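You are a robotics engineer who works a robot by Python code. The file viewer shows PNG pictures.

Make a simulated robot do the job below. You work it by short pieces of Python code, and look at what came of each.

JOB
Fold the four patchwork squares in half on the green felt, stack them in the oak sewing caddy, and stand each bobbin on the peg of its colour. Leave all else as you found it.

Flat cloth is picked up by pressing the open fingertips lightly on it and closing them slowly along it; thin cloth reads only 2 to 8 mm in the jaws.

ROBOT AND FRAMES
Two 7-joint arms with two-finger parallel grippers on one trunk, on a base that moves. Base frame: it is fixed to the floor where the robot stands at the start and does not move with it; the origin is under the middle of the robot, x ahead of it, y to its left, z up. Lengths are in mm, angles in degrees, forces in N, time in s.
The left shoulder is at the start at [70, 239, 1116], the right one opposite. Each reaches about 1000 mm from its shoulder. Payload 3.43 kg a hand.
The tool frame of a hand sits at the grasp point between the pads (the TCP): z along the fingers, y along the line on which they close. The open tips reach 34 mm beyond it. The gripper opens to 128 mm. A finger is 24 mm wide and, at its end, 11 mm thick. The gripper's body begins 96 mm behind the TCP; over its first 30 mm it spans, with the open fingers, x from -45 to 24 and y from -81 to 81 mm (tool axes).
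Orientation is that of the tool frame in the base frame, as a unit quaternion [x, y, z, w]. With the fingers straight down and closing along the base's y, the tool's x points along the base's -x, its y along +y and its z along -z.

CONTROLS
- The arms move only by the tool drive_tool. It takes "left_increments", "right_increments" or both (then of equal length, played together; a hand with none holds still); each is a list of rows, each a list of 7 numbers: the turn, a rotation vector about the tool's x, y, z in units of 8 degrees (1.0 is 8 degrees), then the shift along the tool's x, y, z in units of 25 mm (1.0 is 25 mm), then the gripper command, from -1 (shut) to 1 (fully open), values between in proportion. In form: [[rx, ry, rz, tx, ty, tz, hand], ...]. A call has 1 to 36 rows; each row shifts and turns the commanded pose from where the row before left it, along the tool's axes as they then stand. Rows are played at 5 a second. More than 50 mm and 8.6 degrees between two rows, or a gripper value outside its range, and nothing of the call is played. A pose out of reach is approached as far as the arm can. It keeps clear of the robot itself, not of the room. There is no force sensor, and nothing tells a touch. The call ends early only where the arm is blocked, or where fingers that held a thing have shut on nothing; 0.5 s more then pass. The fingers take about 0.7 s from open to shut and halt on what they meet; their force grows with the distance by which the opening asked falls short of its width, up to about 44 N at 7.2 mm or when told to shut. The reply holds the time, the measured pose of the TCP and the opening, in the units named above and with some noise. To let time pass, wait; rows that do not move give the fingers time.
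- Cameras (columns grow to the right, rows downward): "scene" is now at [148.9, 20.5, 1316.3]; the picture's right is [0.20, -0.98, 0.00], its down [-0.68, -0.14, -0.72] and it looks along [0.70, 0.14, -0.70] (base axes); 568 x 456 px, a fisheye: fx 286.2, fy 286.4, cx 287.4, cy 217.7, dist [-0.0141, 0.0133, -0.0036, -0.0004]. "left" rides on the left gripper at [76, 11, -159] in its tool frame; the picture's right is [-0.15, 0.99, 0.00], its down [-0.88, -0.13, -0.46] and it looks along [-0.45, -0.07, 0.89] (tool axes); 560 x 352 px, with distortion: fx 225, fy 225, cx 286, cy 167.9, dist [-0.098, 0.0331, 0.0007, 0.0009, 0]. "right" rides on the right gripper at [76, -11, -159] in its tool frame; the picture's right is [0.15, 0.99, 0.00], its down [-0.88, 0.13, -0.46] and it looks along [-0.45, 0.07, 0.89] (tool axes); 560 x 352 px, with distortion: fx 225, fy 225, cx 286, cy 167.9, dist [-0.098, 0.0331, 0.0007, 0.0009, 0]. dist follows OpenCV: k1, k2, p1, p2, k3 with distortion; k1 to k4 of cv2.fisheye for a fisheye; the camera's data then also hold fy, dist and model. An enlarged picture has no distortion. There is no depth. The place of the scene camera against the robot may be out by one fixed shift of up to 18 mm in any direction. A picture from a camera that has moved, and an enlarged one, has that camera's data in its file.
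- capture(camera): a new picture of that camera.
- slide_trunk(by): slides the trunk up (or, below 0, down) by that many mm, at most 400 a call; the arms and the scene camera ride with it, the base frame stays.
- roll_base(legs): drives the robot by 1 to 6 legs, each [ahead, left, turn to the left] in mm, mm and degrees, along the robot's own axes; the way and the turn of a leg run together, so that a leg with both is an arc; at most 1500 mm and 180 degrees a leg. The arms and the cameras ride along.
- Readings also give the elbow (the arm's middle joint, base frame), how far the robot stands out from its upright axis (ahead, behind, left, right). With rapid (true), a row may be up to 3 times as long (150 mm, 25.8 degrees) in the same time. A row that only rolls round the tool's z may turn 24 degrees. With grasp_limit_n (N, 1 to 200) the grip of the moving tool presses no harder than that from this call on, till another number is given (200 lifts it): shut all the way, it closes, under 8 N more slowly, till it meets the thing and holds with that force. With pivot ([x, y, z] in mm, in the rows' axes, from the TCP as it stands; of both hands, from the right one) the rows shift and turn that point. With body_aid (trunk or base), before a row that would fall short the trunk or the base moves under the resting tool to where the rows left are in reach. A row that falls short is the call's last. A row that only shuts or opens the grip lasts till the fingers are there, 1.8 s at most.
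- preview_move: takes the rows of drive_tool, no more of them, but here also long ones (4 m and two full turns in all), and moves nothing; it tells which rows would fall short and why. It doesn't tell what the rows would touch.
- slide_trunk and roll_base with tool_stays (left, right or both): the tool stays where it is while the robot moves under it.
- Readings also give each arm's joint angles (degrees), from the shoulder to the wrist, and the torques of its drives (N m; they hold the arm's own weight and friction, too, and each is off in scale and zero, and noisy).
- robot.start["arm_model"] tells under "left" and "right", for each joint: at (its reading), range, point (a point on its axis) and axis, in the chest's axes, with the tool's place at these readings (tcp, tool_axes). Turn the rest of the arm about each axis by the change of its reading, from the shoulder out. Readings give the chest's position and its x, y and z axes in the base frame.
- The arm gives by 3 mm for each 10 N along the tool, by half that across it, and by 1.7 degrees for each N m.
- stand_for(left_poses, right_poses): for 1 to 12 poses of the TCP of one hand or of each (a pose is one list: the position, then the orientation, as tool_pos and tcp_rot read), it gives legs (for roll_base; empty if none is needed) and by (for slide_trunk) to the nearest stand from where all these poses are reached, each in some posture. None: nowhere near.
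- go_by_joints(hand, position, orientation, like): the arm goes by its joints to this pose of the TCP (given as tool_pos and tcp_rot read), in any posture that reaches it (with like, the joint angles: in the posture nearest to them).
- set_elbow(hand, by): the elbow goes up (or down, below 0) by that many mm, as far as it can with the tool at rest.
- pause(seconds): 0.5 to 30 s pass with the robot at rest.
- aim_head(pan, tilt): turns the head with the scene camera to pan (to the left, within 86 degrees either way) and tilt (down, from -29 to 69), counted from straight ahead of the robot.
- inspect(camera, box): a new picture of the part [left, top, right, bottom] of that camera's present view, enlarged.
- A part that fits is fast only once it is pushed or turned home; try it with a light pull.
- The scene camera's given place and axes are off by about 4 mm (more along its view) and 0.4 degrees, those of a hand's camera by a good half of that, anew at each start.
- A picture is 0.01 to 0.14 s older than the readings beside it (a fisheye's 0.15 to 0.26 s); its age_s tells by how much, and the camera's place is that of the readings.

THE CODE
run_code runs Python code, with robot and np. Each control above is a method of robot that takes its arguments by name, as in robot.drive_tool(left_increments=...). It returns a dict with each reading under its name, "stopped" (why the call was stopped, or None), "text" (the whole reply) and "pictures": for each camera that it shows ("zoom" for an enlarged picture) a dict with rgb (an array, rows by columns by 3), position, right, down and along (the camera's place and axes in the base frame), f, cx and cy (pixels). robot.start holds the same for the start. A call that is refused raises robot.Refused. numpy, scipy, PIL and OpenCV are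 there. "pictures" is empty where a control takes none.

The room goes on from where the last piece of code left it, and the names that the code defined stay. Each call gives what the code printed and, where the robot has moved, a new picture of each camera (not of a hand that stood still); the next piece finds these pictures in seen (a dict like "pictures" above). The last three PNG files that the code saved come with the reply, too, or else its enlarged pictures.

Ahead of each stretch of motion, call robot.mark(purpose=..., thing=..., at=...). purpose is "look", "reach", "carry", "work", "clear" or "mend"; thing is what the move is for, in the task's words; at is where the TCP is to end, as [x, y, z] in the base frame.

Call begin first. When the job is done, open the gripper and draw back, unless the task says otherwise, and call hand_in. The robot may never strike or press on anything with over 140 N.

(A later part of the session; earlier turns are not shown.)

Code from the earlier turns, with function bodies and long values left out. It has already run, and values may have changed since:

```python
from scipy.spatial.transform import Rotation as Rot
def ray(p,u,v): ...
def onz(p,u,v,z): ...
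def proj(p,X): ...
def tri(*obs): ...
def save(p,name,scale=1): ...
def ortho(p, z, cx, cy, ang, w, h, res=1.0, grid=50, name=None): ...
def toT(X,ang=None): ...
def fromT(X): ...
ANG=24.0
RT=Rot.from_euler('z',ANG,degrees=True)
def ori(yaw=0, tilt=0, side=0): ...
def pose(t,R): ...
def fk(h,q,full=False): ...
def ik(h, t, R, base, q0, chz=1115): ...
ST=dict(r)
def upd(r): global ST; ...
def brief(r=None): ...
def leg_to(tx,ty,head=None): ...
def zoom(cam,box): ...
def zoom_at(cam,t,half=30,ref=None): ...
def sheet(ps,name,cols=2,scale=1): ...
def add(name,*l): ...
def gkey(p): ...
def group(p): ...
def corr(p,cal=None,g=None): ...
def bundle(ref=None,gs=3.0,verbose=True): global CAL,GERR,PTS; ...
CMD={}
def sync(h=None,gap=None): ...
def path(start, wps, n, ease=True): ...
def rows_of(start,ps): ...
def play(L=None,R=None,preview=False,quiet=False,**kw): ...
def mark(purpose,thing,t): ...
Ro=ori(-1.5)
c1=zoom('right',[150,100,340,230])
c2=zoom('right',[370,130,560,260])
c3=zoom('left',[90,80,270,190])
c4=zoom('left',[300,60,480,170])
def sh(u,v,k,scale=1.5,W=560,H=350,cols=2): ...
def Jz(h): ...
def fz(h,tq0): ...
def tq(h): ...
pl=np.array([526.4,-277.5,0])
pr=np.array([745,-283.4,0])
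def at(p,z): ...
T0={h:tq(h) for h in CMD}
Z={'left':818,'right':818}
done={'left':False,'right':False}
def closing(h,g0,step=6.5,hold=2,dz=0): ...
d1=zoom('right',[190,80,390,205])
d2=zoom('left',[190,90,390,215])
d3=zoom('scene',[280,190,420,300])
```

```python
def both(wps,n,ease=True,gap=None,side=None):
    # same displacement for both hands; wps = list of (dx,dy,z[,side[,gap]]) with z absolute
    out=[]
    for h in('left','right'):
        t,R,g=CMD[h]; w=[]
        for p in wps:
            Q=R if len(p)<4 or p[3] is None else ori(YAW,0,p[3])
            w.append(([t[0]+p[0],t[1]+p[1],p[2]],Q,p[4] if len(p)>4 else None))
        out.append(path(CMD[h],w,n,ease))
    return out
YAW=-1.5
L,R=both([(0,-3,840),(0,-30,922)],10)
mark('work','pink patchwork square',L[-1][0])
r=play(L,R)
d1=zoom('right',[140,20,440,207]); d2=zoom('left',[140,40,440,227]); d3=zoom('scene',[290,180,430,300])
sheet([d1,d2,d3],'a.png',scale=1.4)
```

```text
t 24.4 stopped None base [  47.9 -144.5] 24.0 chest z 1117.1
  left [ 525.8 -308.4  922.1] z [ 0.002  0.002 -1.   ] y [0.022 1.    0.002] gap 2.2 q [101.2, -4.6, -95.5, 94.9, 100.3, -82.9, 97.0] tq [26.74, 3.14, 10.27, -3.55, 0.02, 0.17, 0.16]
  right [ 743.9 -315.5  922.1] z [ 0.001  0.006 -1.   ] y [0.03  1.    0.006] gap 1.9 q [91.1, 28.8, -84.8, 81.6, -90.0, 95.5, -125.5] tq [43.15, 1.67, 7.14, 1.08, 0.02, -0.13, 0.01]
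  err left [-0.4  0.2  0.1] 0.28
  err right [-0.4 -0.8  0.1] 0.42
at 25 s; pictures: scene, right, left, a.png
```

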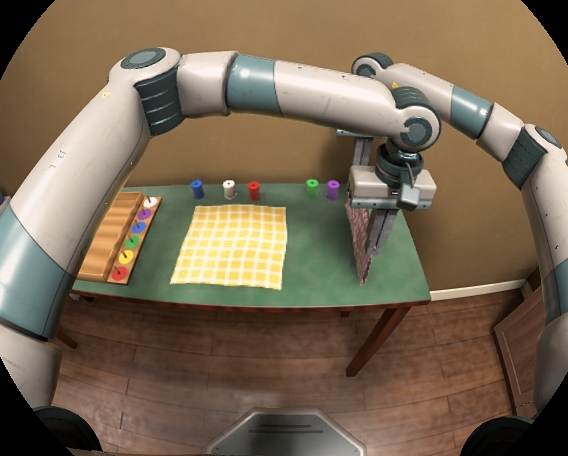

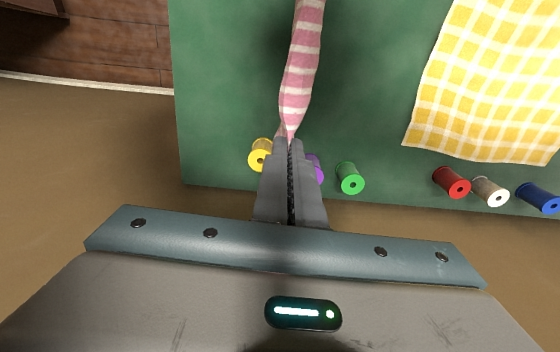

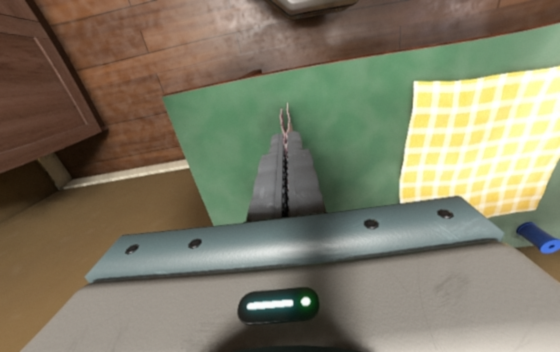

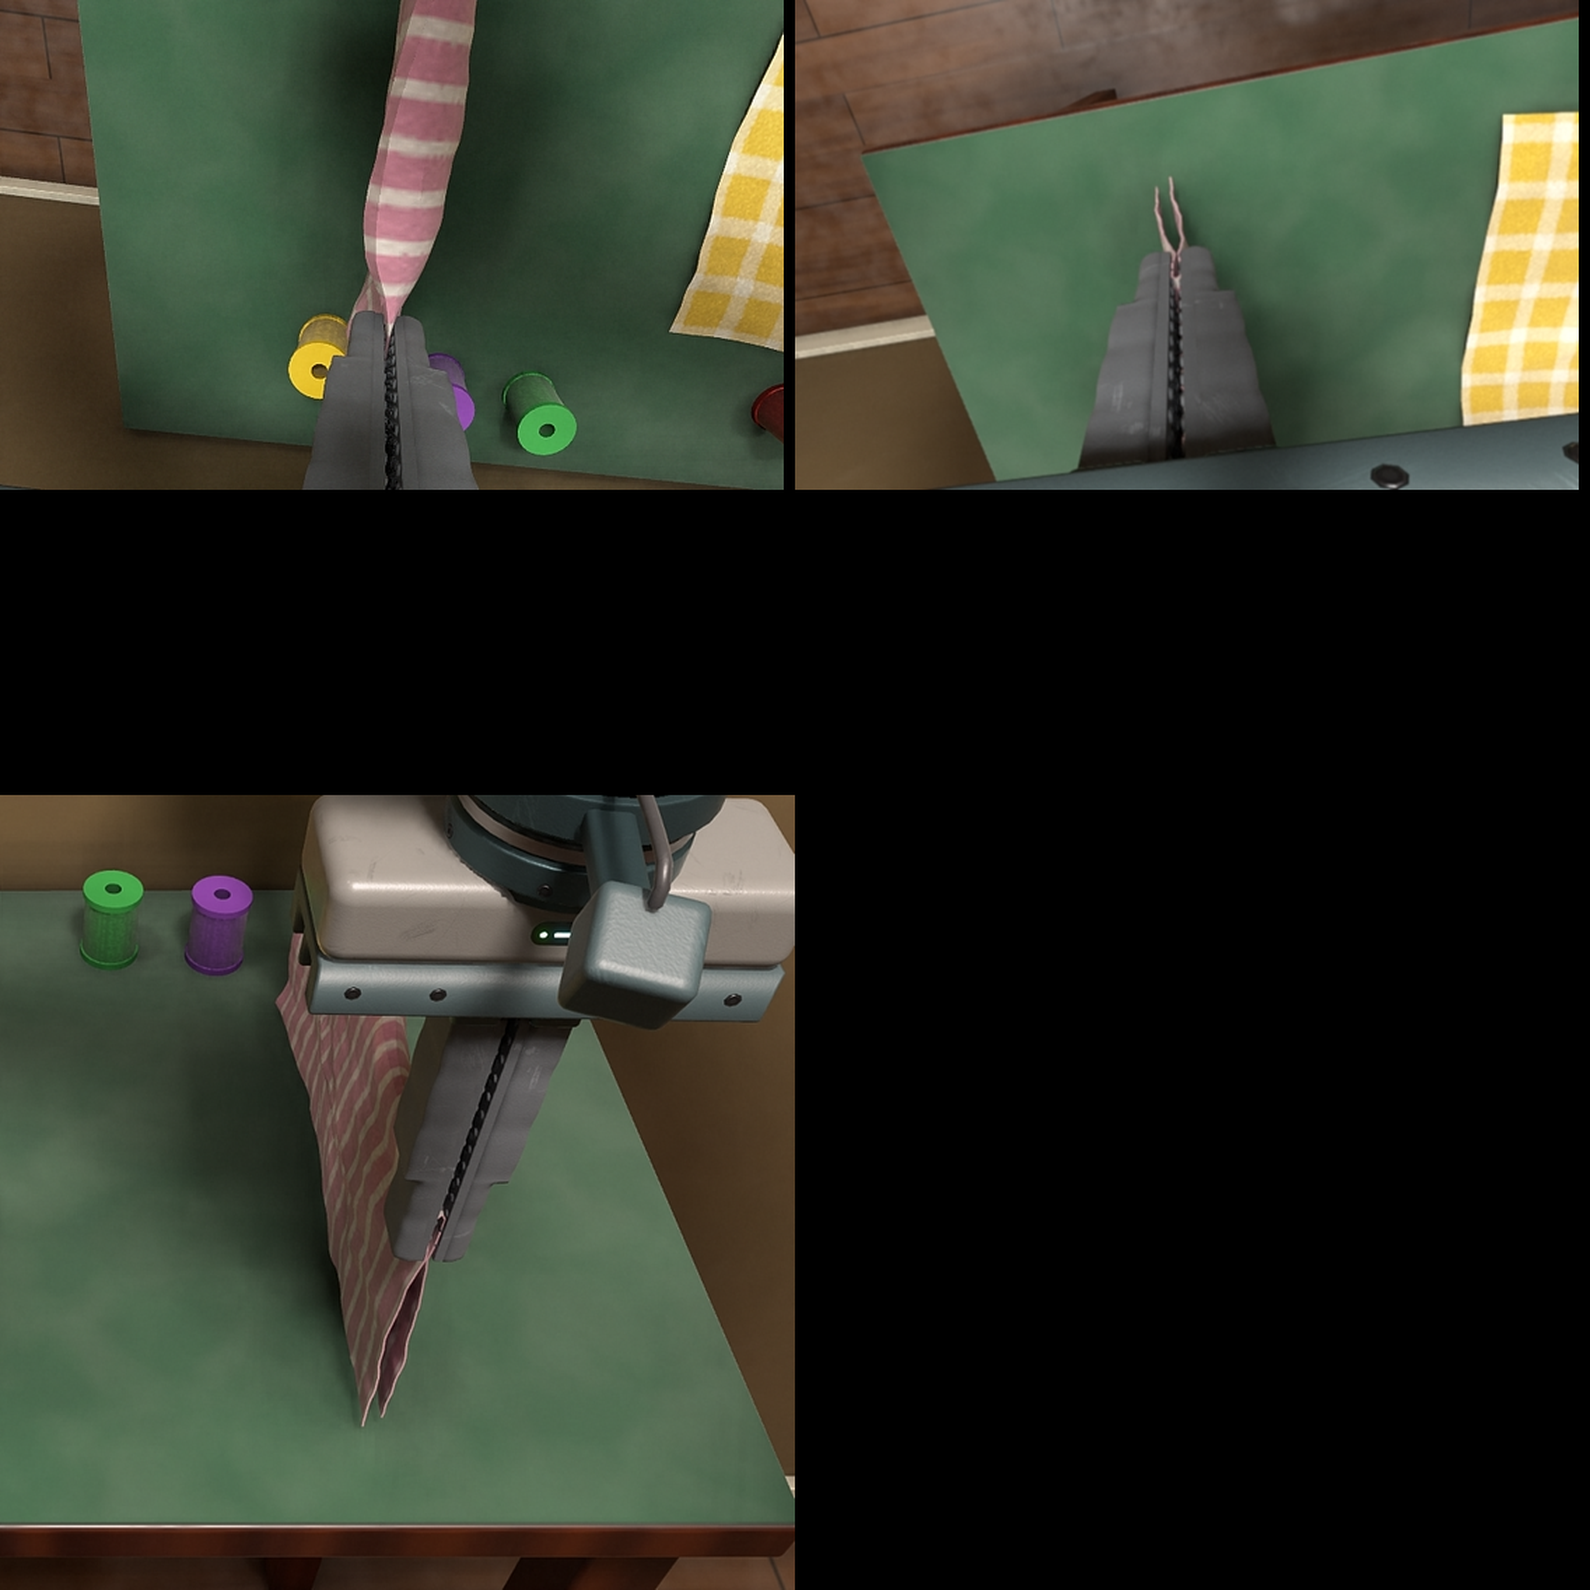

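```python
def trT(*obs):
    X,e=tri(*[(corr(p),u,v) for p,u,v in obs]); return toT(X).round(1),e
print(trT((d3,258.6,450),(d2,276.4,126.4)),trT((d3,272,443.4),(d2,266.4,133.6)))
add('b_green',(d1,*sh(547,430,0,1.4))); add('b_yellow',(d1,*sh(319,372,0,1.4)))
L,R=both([(0,10,908),(0,42,888),(0,88,850),(0,112,822)],14)
mark('work','pink patchwork square',L[-1][0])
r=play(L,R)
d1=zoom('right',[100,0,420,200]); d2=zoom('left',[120,60,400,235]); d3=zoom('scene',[270,180,410,300])
sheet([d1,d2,d3],'a.png',scale=1.4)
```

```text
(array([ 510.6, -301.3,  781.9]), [1.0, 1.0]) (array([ 514.3, -309.4,  782.8]), [1.0, 1.0])
t 29.2 stopped None base [  47.9 -144.5] 24.0 chest z 1115.7
  left [ 526.4 -196.6  821.7] z [ 0.002 -0.    -1.   ] y [ 0.022  1.    -0.   ] gap 2.2 q [94.3, 9.1, -103.8, 109.7, 89.3, -76.3, 98.9] tq [28.06, 1.49, 10.55, -1.46, 0.06, 0.1, 0.18]
  right [ 743.5 -202.4  822.3] z [ 0.001  0.004 -1.   ] y [0.03  1.    0.004] gap 2.2 q [83.9, 16.5, -88.1, 75.3, -95.8, 88.4, -119.5] tq [42.14, 0.91, 6.41, 1.88, -0.04, -0.2, 0.04]
  err left [ 0.2 -0.  -0.3] 0.26
  err right [-0.8  0.3  0.3] 0.33
at 29 s; pictures: scene, right, left, a.png
```

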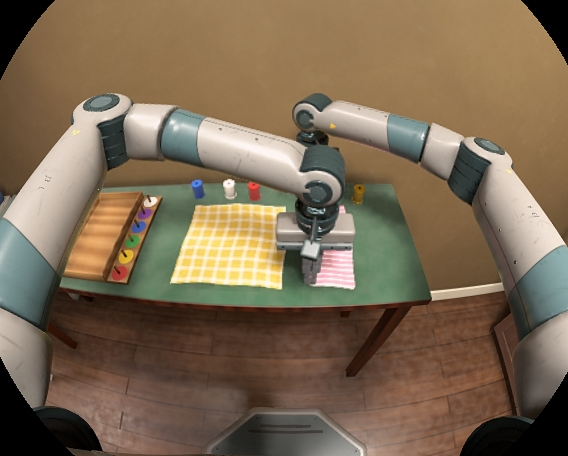

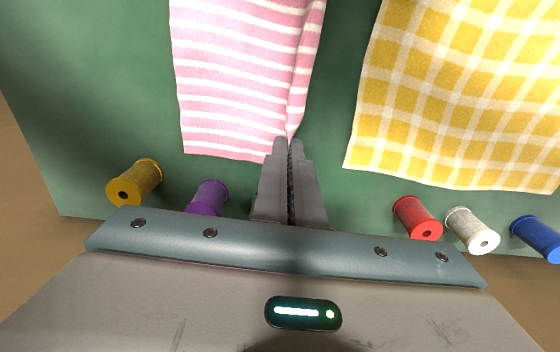

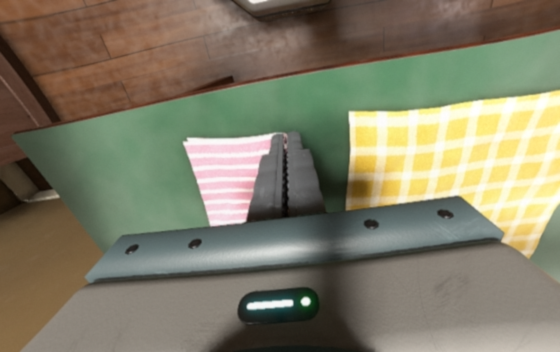

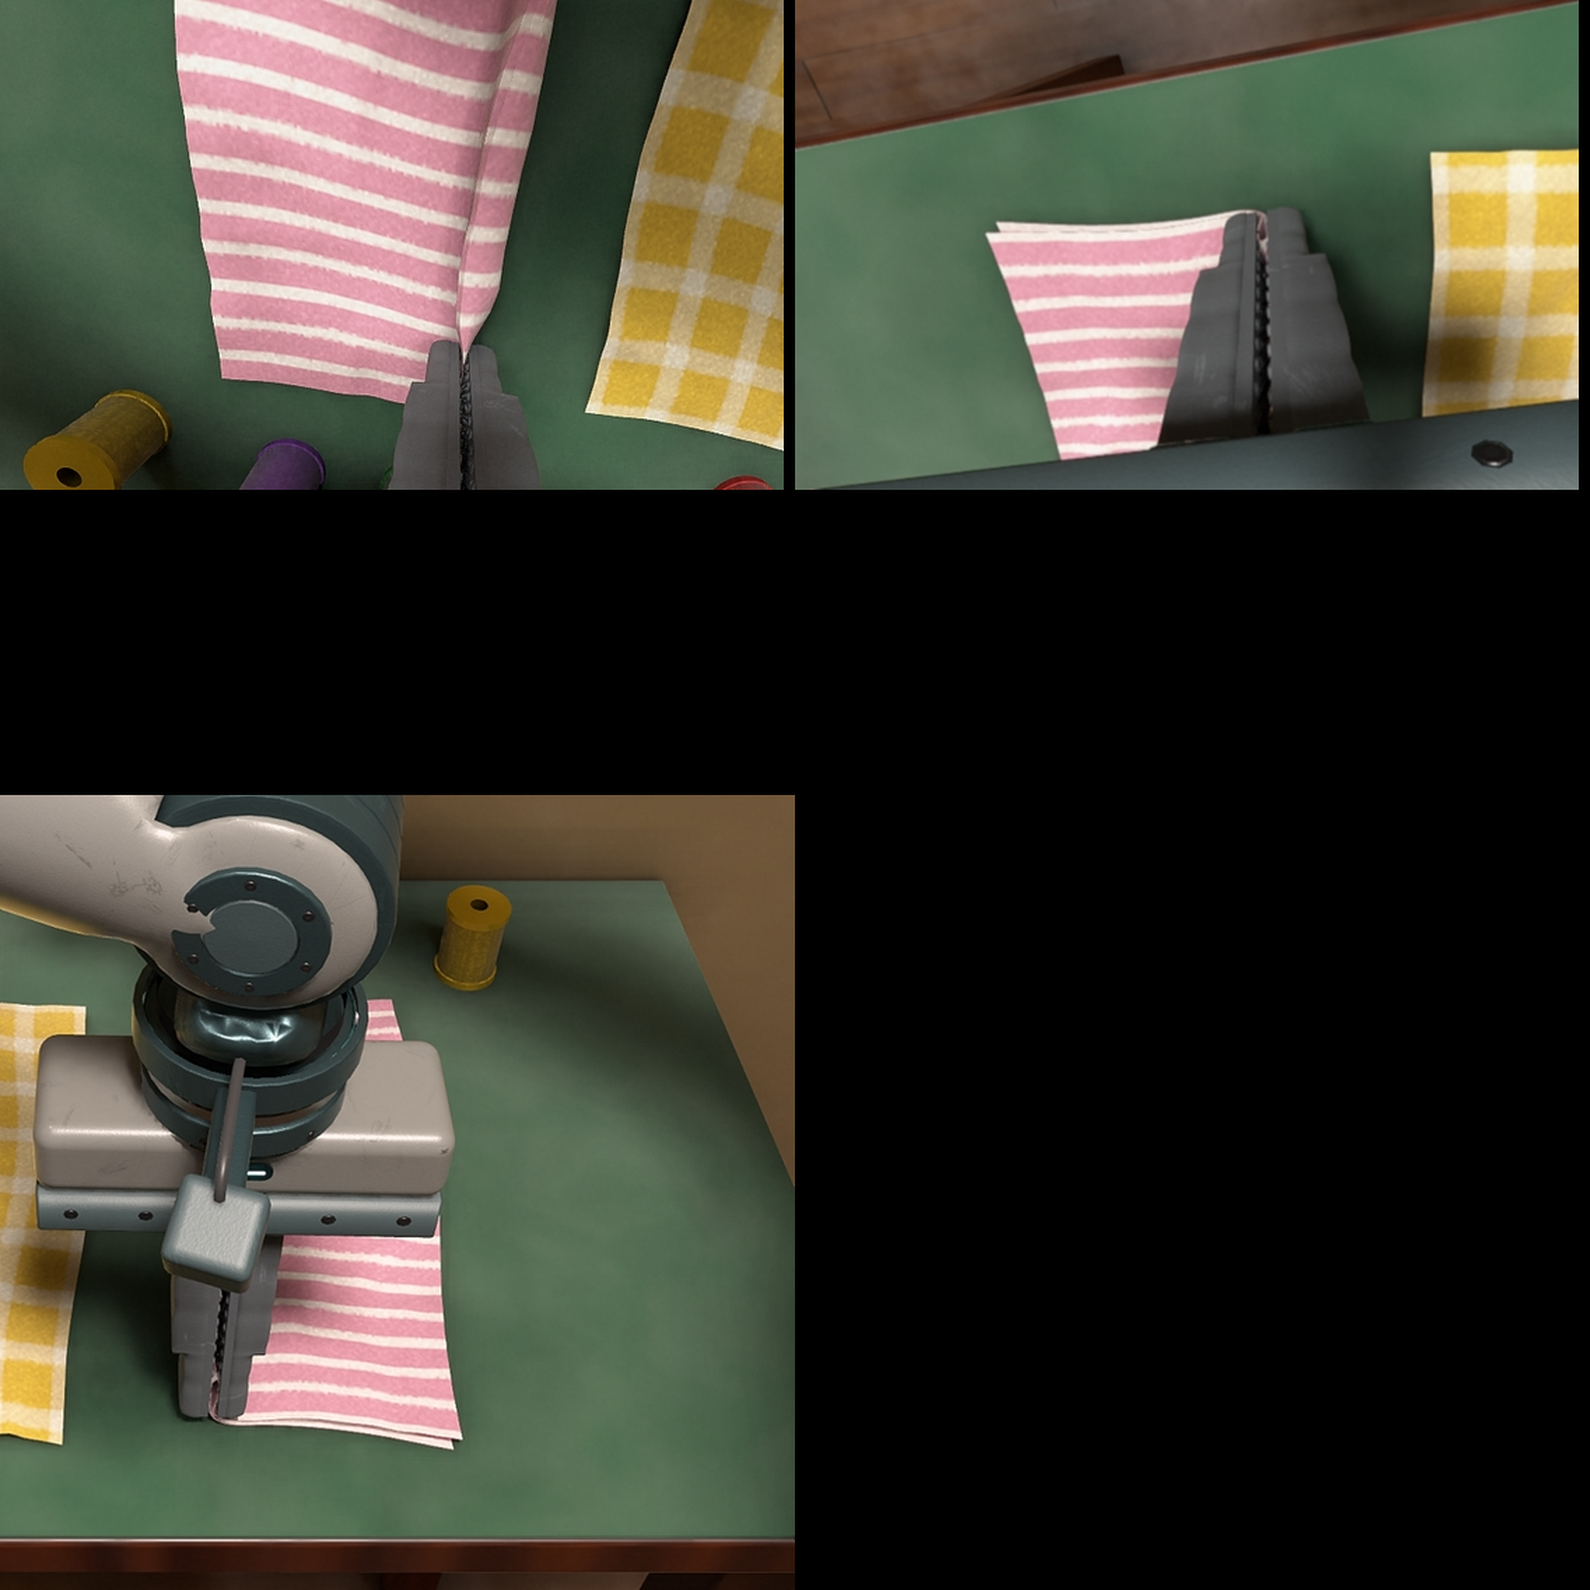

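```python
def release(d,z0,zend=865,gend=60,dyend=48):
    out=[]
    for h in('left','right'):
        t,R,g=CMD[h]
        pts=[(1,0,14),(6,0,24),(12,1,28),(20,3,30),(29,8,32),(37,17,40),(44,30,50),(dyend,zend-z0,gend)]
        out.append([(np.array([t[0],t[1]+d*dy,z0+dz]),R,float(gg)) for dy,dz,gg in pts])
    return out
L,R=release(+1,822)
mark('clear','pink patchwork square',L[-1][0])
r=play(L,R)
d1=zoom('right',[60,0,380,200]); d2=zoom('left',[90,60,370,235]); d3=zoom('scene',[270,180,410,300])
sheet([d1,d2,d3],'a.png',scale=1.4)
```

```text
t 31.6 stopped None base [  47.9 -144.5] 24.0 chest z 1118.3
  left [ 526.1 -148.1  864.5] z [-0.    -0.002 -1.   ] y [ 0.022  1.    -0.002] gap 60.2 q [98.2, 16.1, -101.9, 115.5, 92.8, -77.9, 97.0] tq [27.9, 2.48, 10.0, -1.82, -0.02, 0.12, 0.17]
  right [ 744.1 -154.   865.1] z [-0.003  0.003 -1.   ] y [0.03  1.    0.003] gap 60.2 q [87.0, 10.7, -86.8, 71.4, -93.7, 91.3, -117.7] tq [43.9, 1.24, 6.57, 1.95, -0.09, -0.23, 0.07]
  err left [-0.1  0.5 -0.5] 0.26
  err right [-0.2  0.7  0.1] 0.35
at 32 s; pictures: scene, right, left, a.png
```

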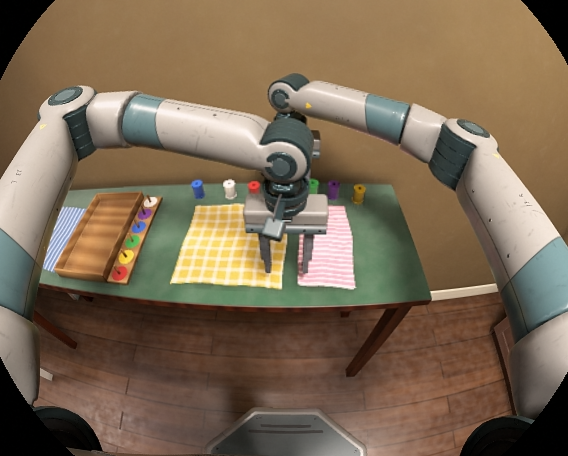

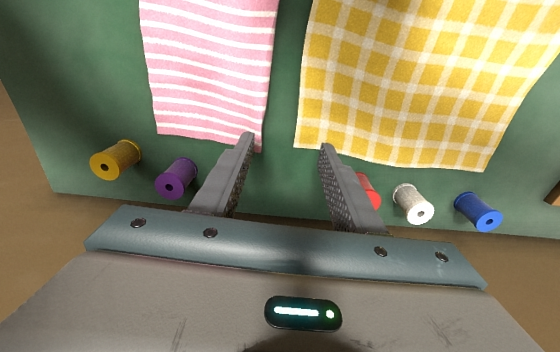

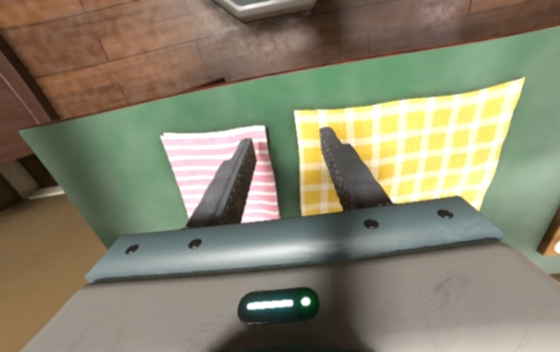

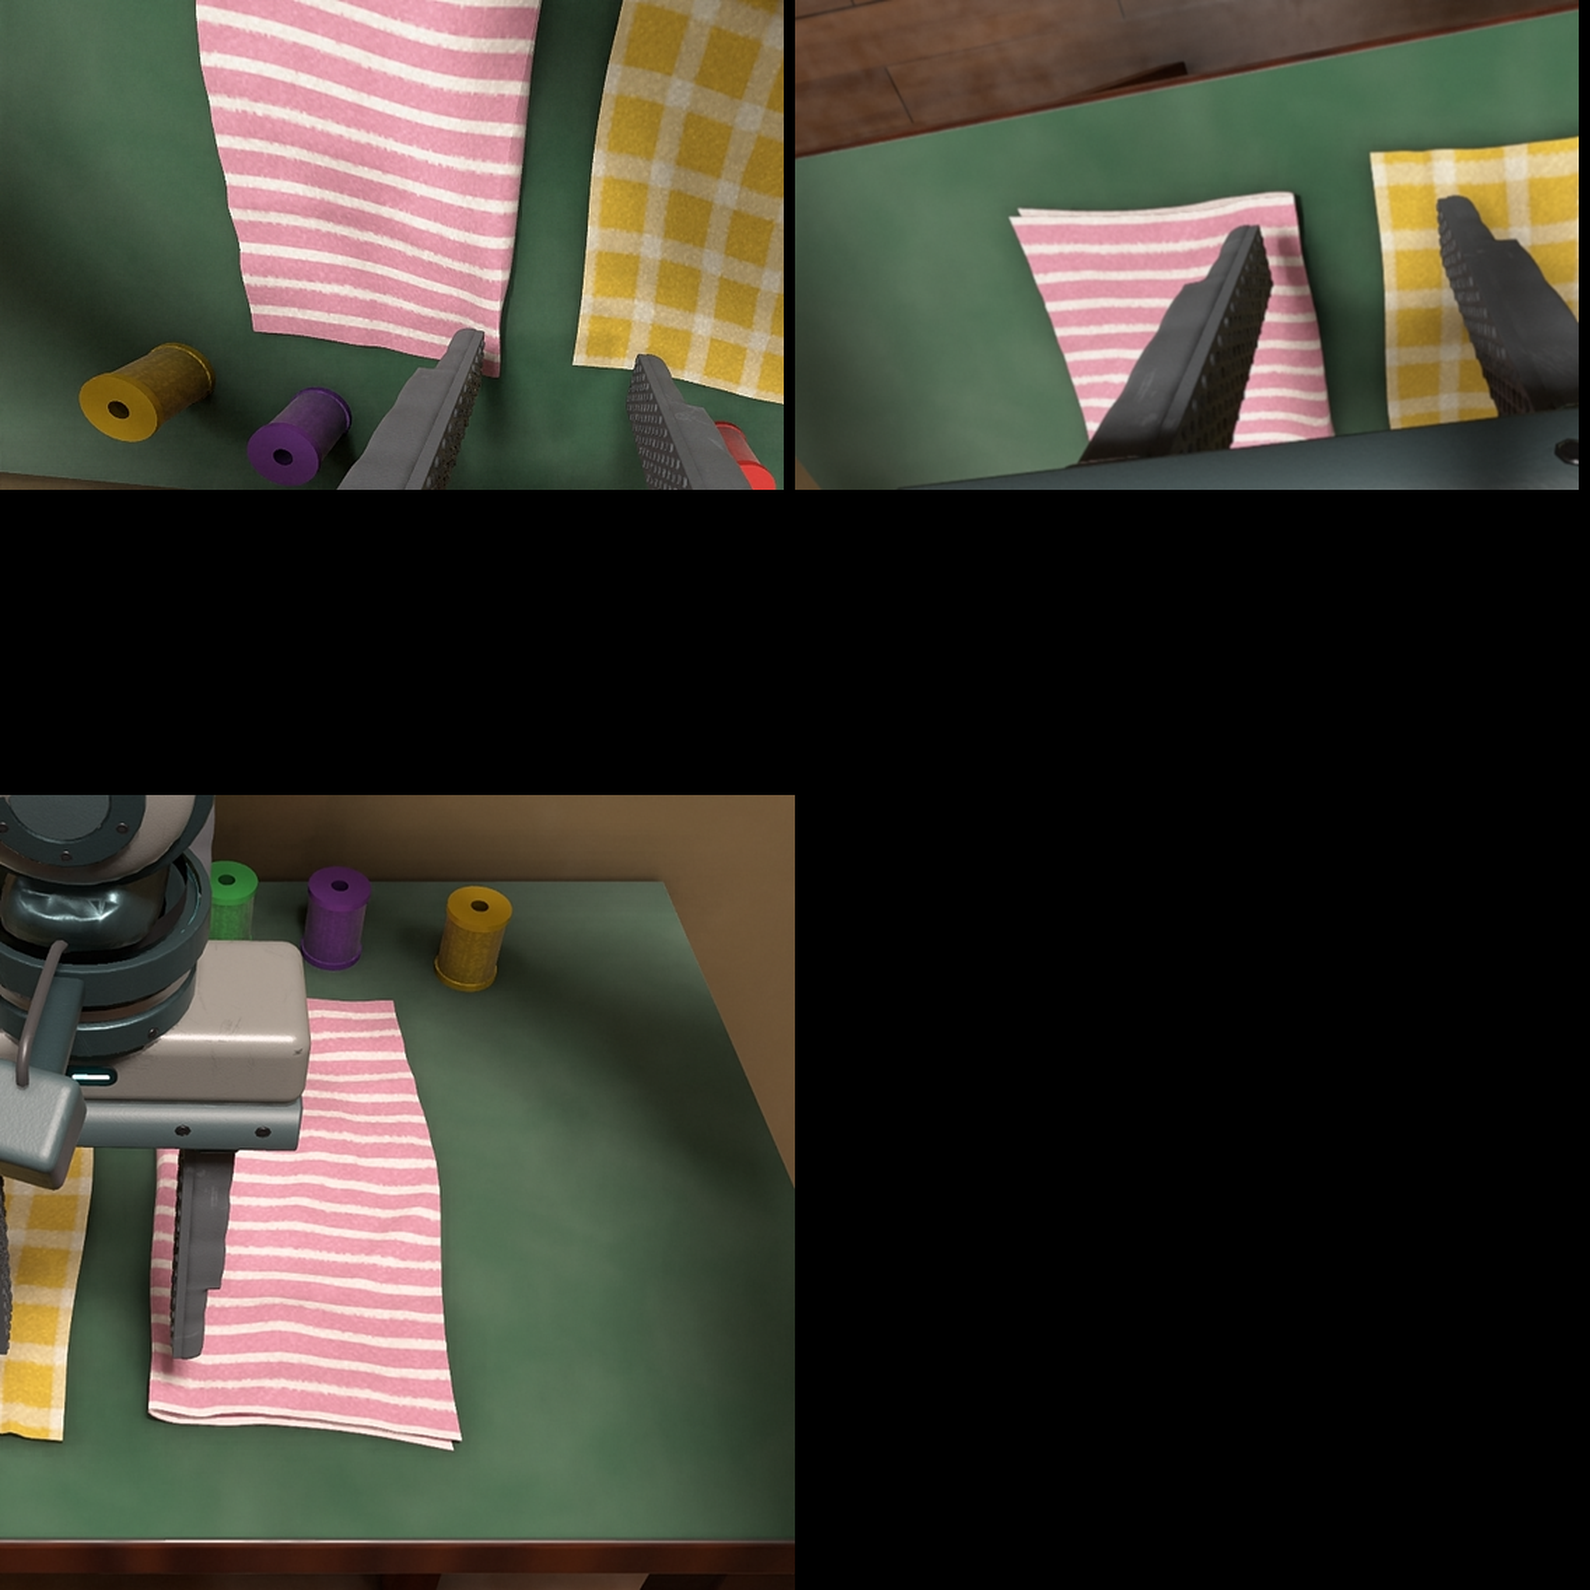

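```python
add('b_yellow',(d1,*sh(119,409,0,1.4))); add('b_purple',(d1,*sh(283,456,0,1.4)))
print('pink crease near',trT((d3,149/1.4,(1412-795)/1.4),(d2,(1294-784)/1.4,193/1.4)) )
print('pink free near',trT((d3,461/1.4,(1440-795)/1.4),(d2,(1009-795)/1.4,217/1.4)),trT((d3,454/1.4,(1449-795)/1.4),(d2,(1018-795)/1.4,208/1.4)) )
def base_to(tx,ty,head=None):
    old={h:(np.array(ST[h+'_tool_pos']),Rot.from_quat(ST[h+'_tcp_rot'])) for h in CMD}
    x0,y0,h0=ST['robot x, y, heading']
    r=upd(robot.roll_base(legs=[leg_to(tx,ty,head)]))
    x1,y1,h1=ST['robot x, y, heading']; Rz=Rot.from_euler('z',h1-h0,degrees=True)
    for h in CMD:
        t,R,g=CMD[h]; p=Rz.apply(fromT(t)-[x0,y0,0])+[x1,y1,0]; CMD[h]=(toT(p),Rz*R,g)
    brief()
    for h in CMD: print('  err',h,(toT(ST[h+'_tool_pos'])-CMD[h][0]).round(1))
    return r
mark('reach','yellow patchwork square',[526,-11.6,865])
r=base_to(48,-8)
def top(cams,z,cx,cy,w,h,res=0.5,name='o.png',grid=20,pics=None):
    ims=[]
    for c in cams:
        p=dict(robot.capture(camera=c)['pictures'][c]) if isinstance(c,str) else c
        if isinstance(c,str): p['cam']=c; p['st']=dict(ST)
        ims.append(ortho(corr(p),z,cx,cy,ANG,w,h,res,grid))
    sheet(ims,name,cols=len(ims))
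top(['left','right'],782,650,-60,440,400)
```

```text
pink crease near (array([ 517.8, -166.2,  789.6]), [2.0, 2.0])
pink free near (array([ 506.8, -289.2,  788. ]), [0.4, 0.4]) (array([ 504.7, -286.7,  784. ]), [0.8, 0.8])
t 33.3 stopped None base [ 44.8 -10.8] 24.3 chest z 1118.2
  left [526.2  -7.9 864.7] z [-0.001 -0.004 -1.   ] y [ 0.018  1.    -0.004] gap 60.2 q [98.2, 16.1, -101.9, 115.5, 92.8, -77.9, 97.0] tq [27.48, 2.39, 10.23, -2.24, 0.02, 0.07, 0.15]
  right [744.  -12.9 864.8] z [-0.004  0.001 -1.   ] y [0.026 1.    0.001] gap 60.2 q [87.0, 10.7, -86.8, 71.4, -93.7, 91.3, -117.7] tq [44.87, 1.17, 6.58, 1.14, -0.06, -0.12, 0.08]
  err left [ 3.1  4.6 -0.3]
  err right [ 2.7  4.5 -0.2]
at 33 s; pictures: scene, right, left, o.png
```

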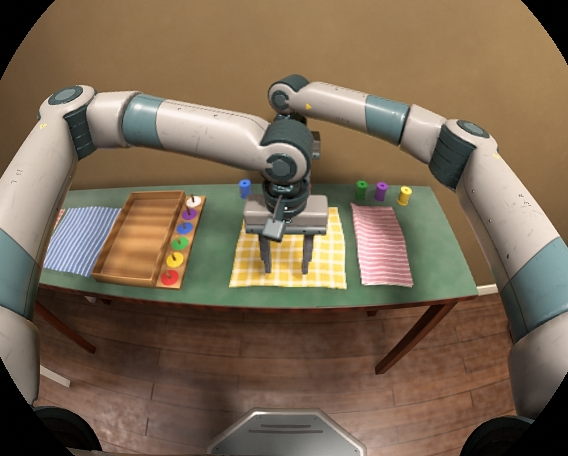

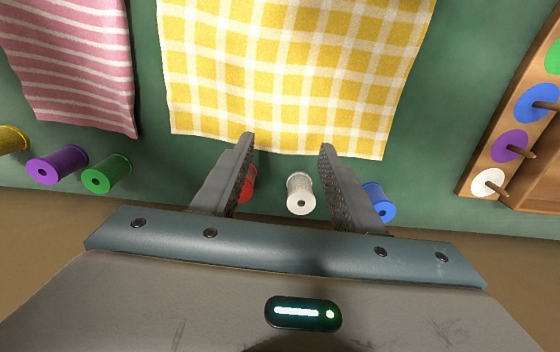

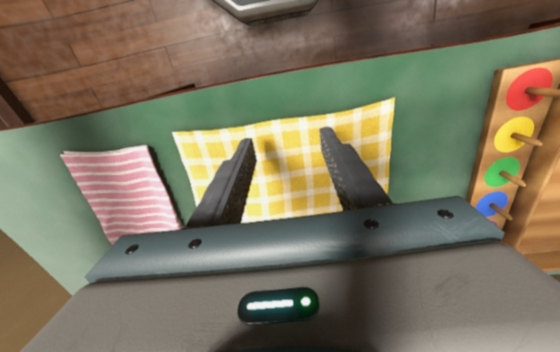

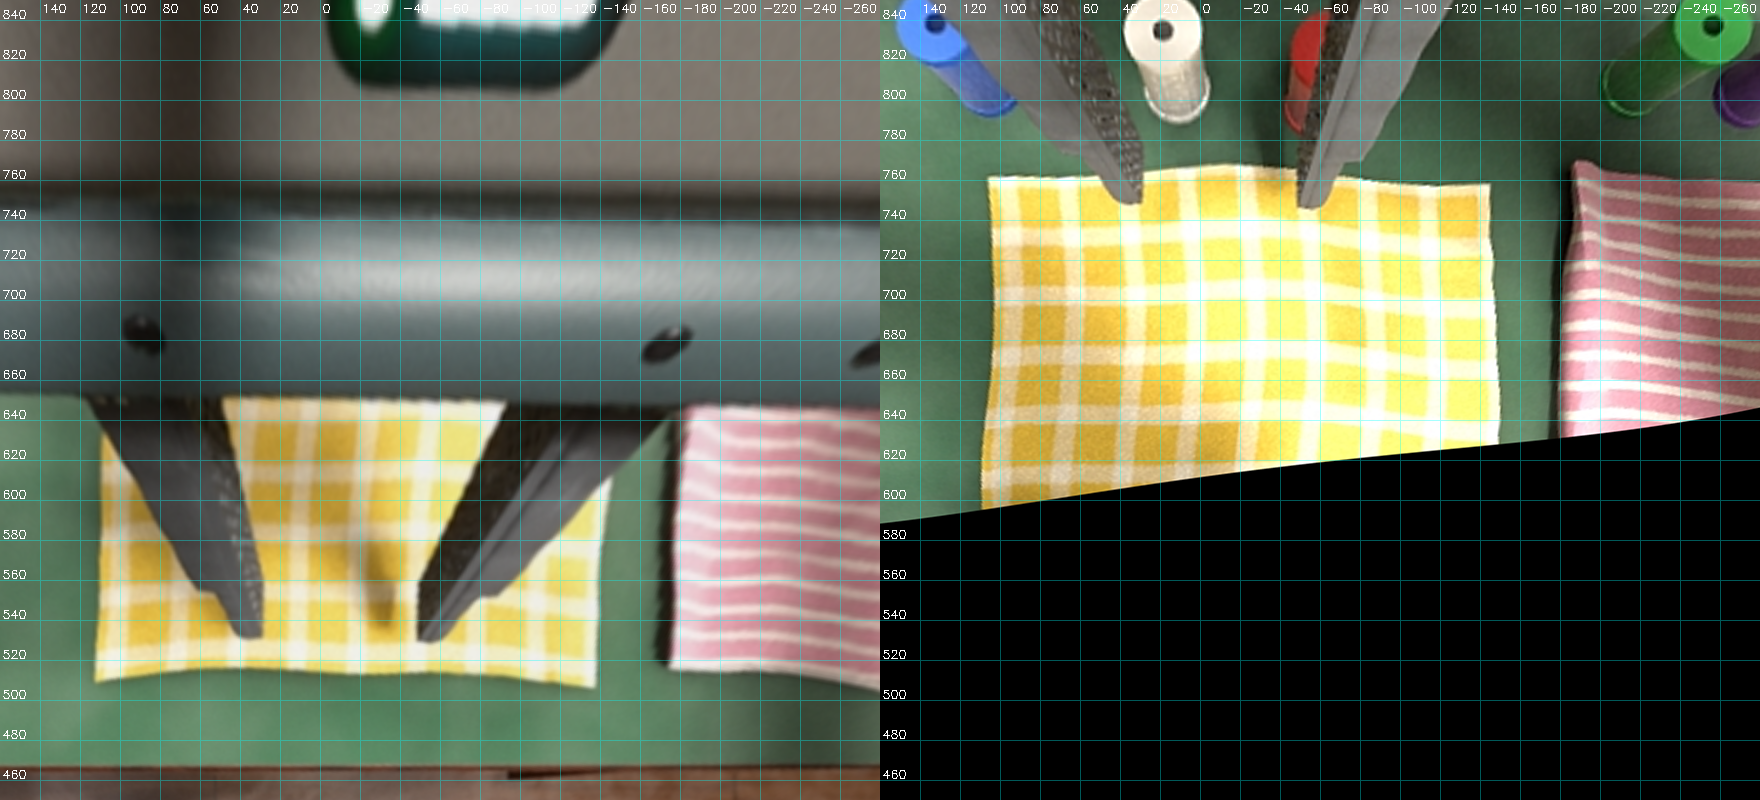

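```python
c=robot.capture(camera='left'); print([k for k in c.keys()])
sync()
def pinch_rows(h,g0,n=11,z0=813.9,z1=812.7,start=None,fix=0):
    # fix=+1/-1: the finger on that side (table left = +1) stays where it is
    t,R,_=start or CMD[h]; gs=list(np.linspace(g0,12,n))[1:]+[5,0,0]
    yv=(RT.inv()*R).apply([0,1,0]); yv[2]=0
    zs=np.linspace(z0,z1,len(gs))
    return [(np.array([t[0],t[1],z])+fix*yv*(g0-max(g,4))/2,R,float(g)) for g,z in zip(gs,zs)]
def go_pinch(pl,pr,Ro,thing,n=6,gap=64,pre=None):
    seq=[]
    for h,p in (('left',pl),('right',pr)):
        a=path(CMD[h],(pre[h] if pre else [])+[(at(p,832),Ro,gap),(at(p,817),Ro,gap)],n)+[(at(p,813.9),Ro,gap)]
        seq.append(a)
    mark('reach',thing,seq[0][-1][0]); play(*seq,quiet=True)
    t0={h:tq(h) for h in CMD}; print('touch',[toT(ST[h+'_tool_pos']).round(1) for h in CMD])
    mark('work',thing,seq[0][-1][0]); return play(pinch_rows('left',gap),pinch_rows('right',gap))
YAW=-1.6; Ro=ori(YAW)
r=go_pinch([526,-12.6],[744,-18.6],Ro,'yellow patchwork square',n=5)
```

```text
['stopped', 'text', 'taken', 'pictures']
touch [array([526.2, -13.5, 815. ]), array([743.8, -19.3, 815.2])]
t 42.7 stopped None base [ 44.8 -10.8] 24.3 chest z 1118.3
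  left [526.3 -13.8 815. ] z [-0.001 -0.004 -1.   ] y [ 0.026  1.    -0.004] gap 2.2 q [93.5, 15.0, -104.8, 114.1, 87.2, -75.8, 97.3] tq [25.25, 1.78, 8.25, -1.48, 0.19, -0.45, 0.1]
  right [743.8 -19.6 815.4] z [ 0.004  0.001 -1.   ] y [0.026 1.    0.001] gap 4.2 q [83.4, 11.2, -88.7, 71.3, -96.6, 87.6, -118.1] tq [39.72, 0.63, 5.64, 1.83, 0.01, -0.22, 0.07]
  err left [ 0.3 -1.2  2.3] 0.24
  err right [-0.2 -1.   2.7] 0.27
at 43 s; pictures: scene, right, left
```

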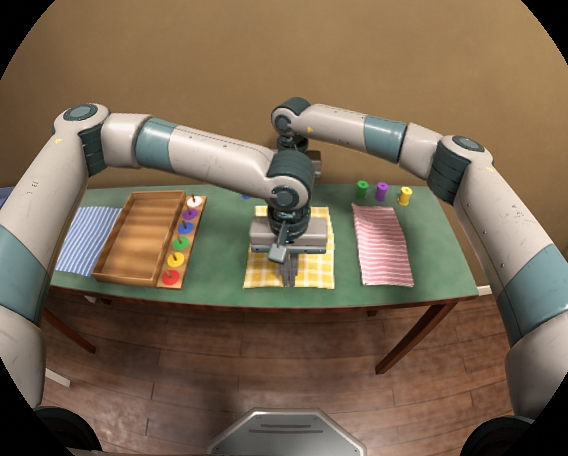

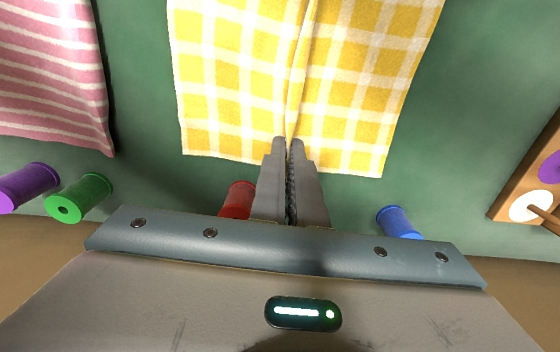

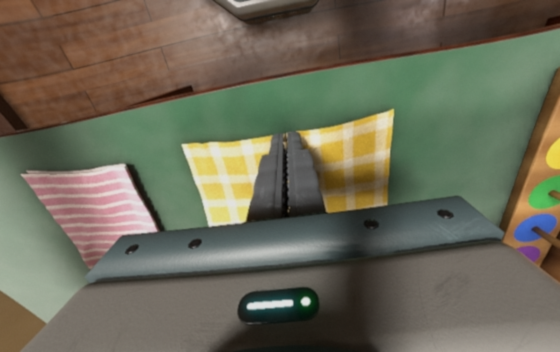

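```python
def fold(thing,back=-30,d=+1,check=True):
    L,R=both([(0,0.1*back,840),(0,back,922)],10)
    mark('work',thing,L[-1][0]); play(L,R,quiet=True)
    g=[ST[h+'_finger_gap'] for h in CMD]; print('gaps up',g)
    hang=zoom('left',[190,70,390,195])
    if min(g)<1.0: print('lost?'); return hang
    L,R=both([(0,d*10,908),(0,d*42,888),(0,d*88,850),(0,d*112,822)],13)
    mark('work',thing,L[-1][0]); play(L,R,quiet=True)
    L,R=release(d,822); mark('clear',thing,L[-1][0]); play(L,R)
    return hang
# preview of the farthest poses
L,R=both([(0,-45,922),(0,67,822),(0,115,865)],20); play(L,R,preview=True)
```

```text
every row is in reach
at 43 s; pictures: scene
```

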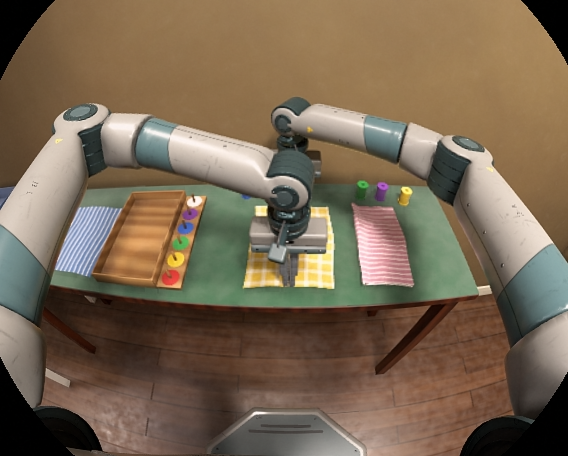

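```python
hang=fold('yellow patchwork square',back=-45)
d1=zoom('right',[60,0,380,200]); d2=zoom('left',[90,60,370,235]); d3=zoom('scene',[210,180,350,300])
sheet([d1,d2,d3,hang],'a.png',scale=1.4)
```

```text
gaps up [2.2, 1.9]
t 52.1 stopped None base [ 44.8 -10.8] 24.3 chest z 1118.4
  left [526.  102.  864.9] z [ 0.002 -0.002 -1.   ] y [ 0.026  1.    -0.002] gap 60.2 q [99.5, 31.6, -104.3, 124.2, 91.2, -77.7, 89.8] tq [25.16, 0.16, 10.0, -1.87, 0.07, -0.02, 0.13]
  right [744.2  95.2 864.5] z [ 0.002  0.002 -1.   ] y [0.026 1.    0.002] gap 60.2 q [87.4, -3.9, -87.3, 56.4, -93.9, 90.6, -118.0] tq [43.87, 0.32, 5.86, 1.16, -0.03, -0.18, 0.01]
  err left [-0.  -0.4 -0.1] 0.18
  err right [ 0.2 -1.2 -0.5] 0.18
at 52 s; pictures: scene, right, left, a.png
```

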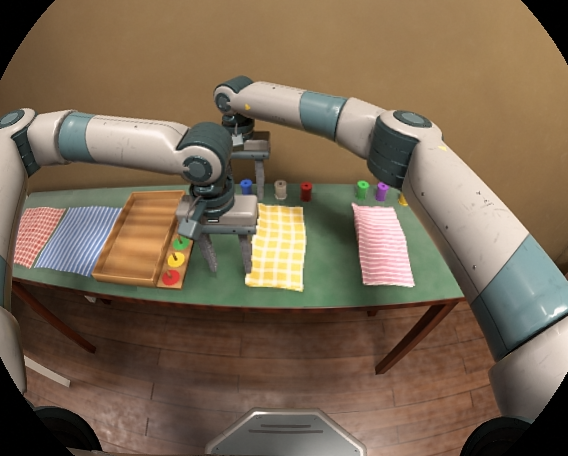

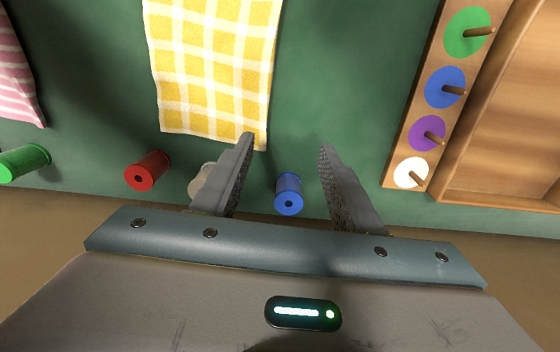

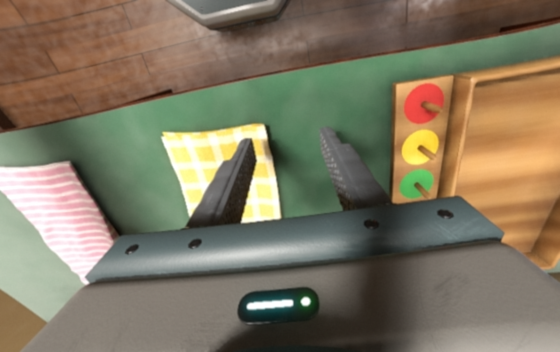

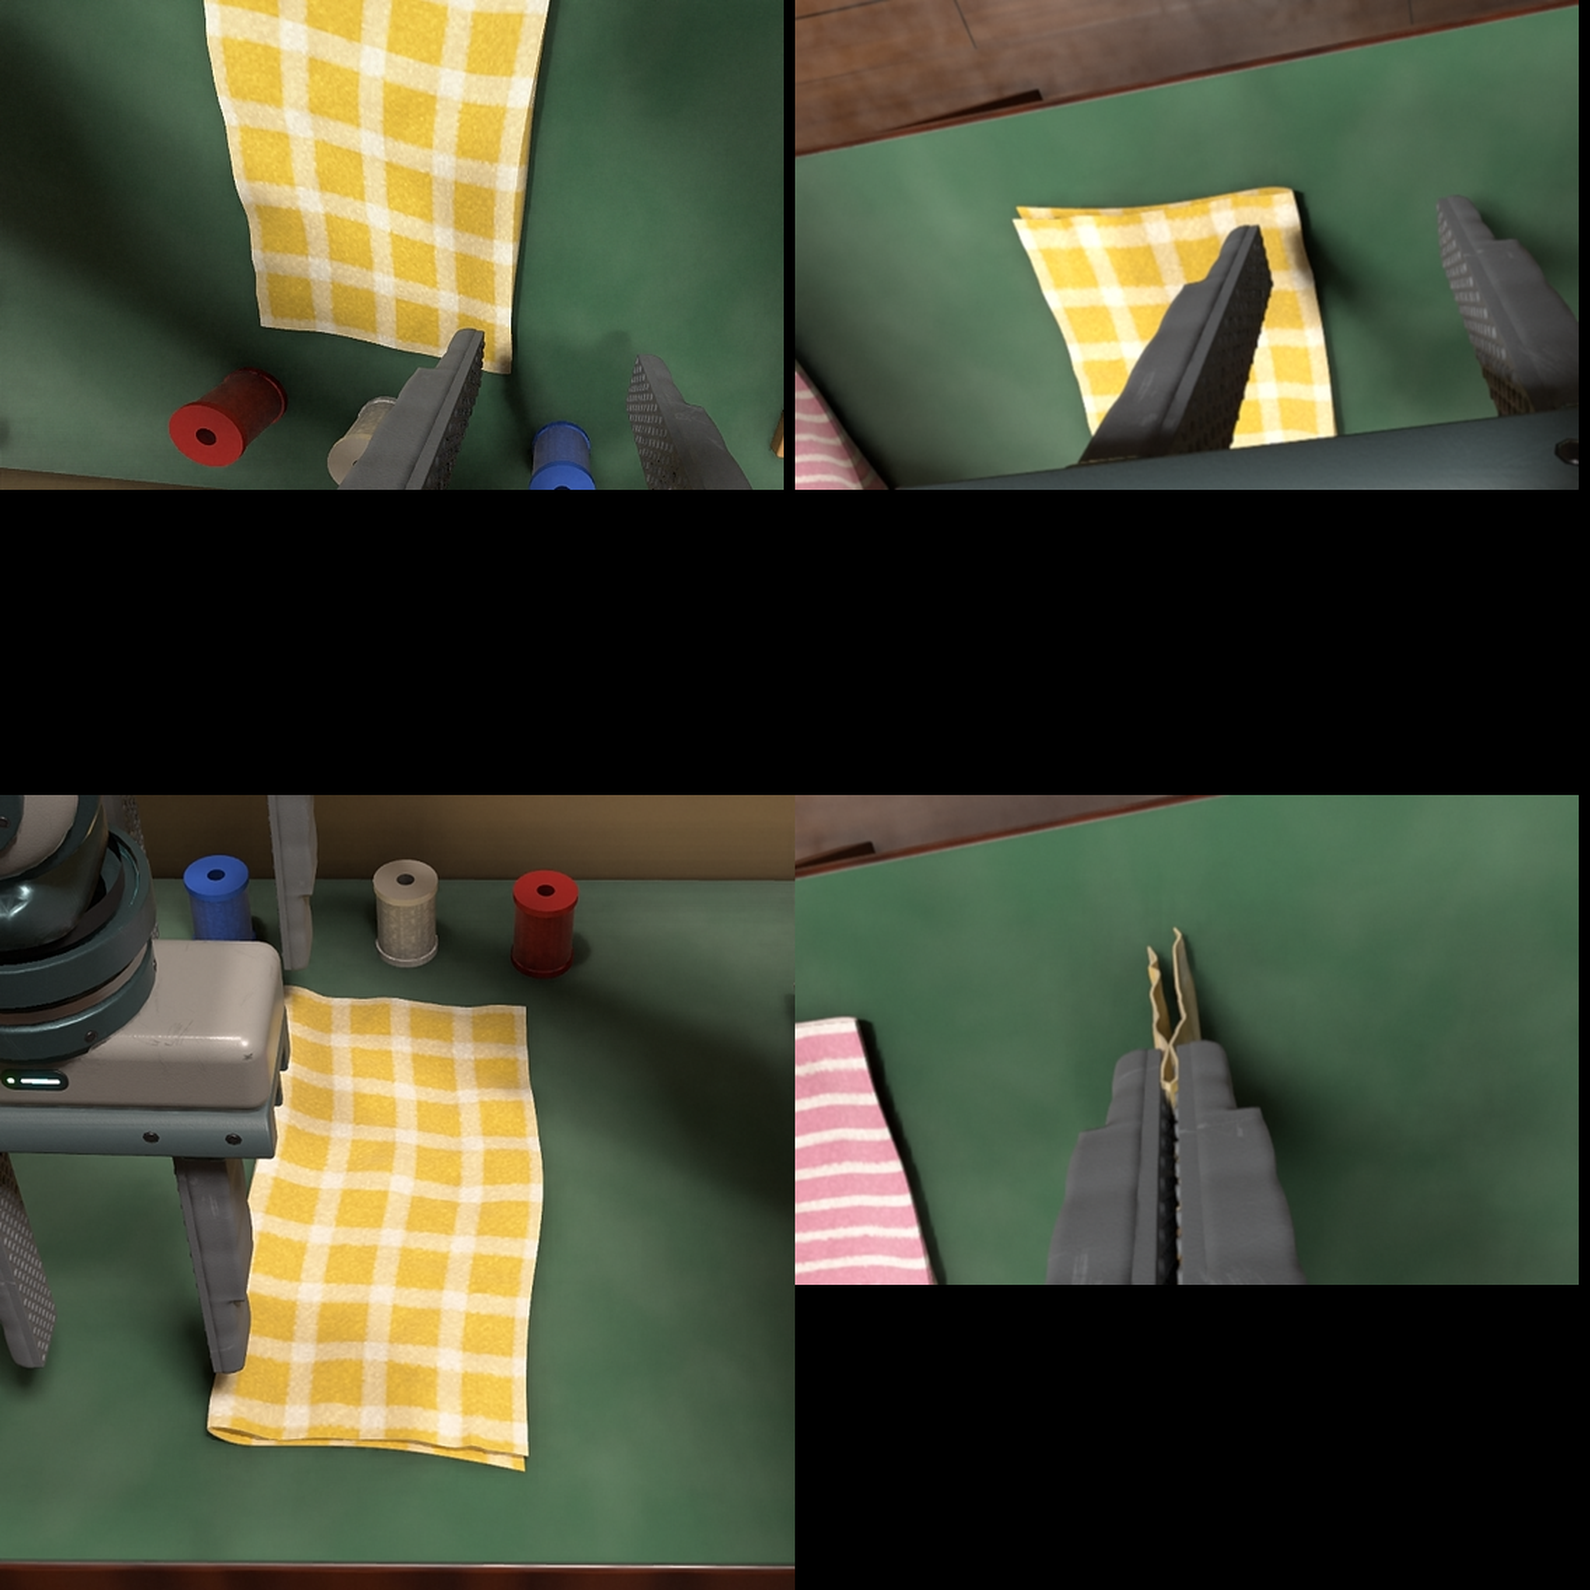

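```python
add('b_red',(d1,*sh(205,437,0,1.4)),(d3,545/1.4,(890-795)/1.4)); add('b_white',(d3,405/1.4,(880-795)/1.4)); add('b_blue',(d3,216/1.4,(875-795)/1.4))
e1=zoom('right',[370,0,560,119]); e2=zoom('right',[370,100,560,219]); e3=zoom('left',[380,50,560,162]); e4=zoom('left',[380,110,560,222])
sheet([e1,e2,e3,e4],'a.png',scale=1.5)
e5=zoom('scene',[80,180,200,300]); e6=zoom('scene',[0,190,120,310]); e7=zoom('scene',[0,280,160,440])
sheet([e5,e6,e7],'b.png',cols=3)
sc=robot.capture(camera='scene')['pictures']['scene']; sc['cam']='scene'; sc['st']=dict(ST)
print('white leg',toT(onz(corr(sc),68,385,0)).round(),'table leg',toT(onz(corr(sc),93,352,0)).round(), ST['stands out'])
```

```text
white leg [ 272. 1129.    0.] table leg [ 496. 1019.    0.] [750.0, 300.0, 510.0, 300.0]
at 52 s; pictures: a.png, b.png
```

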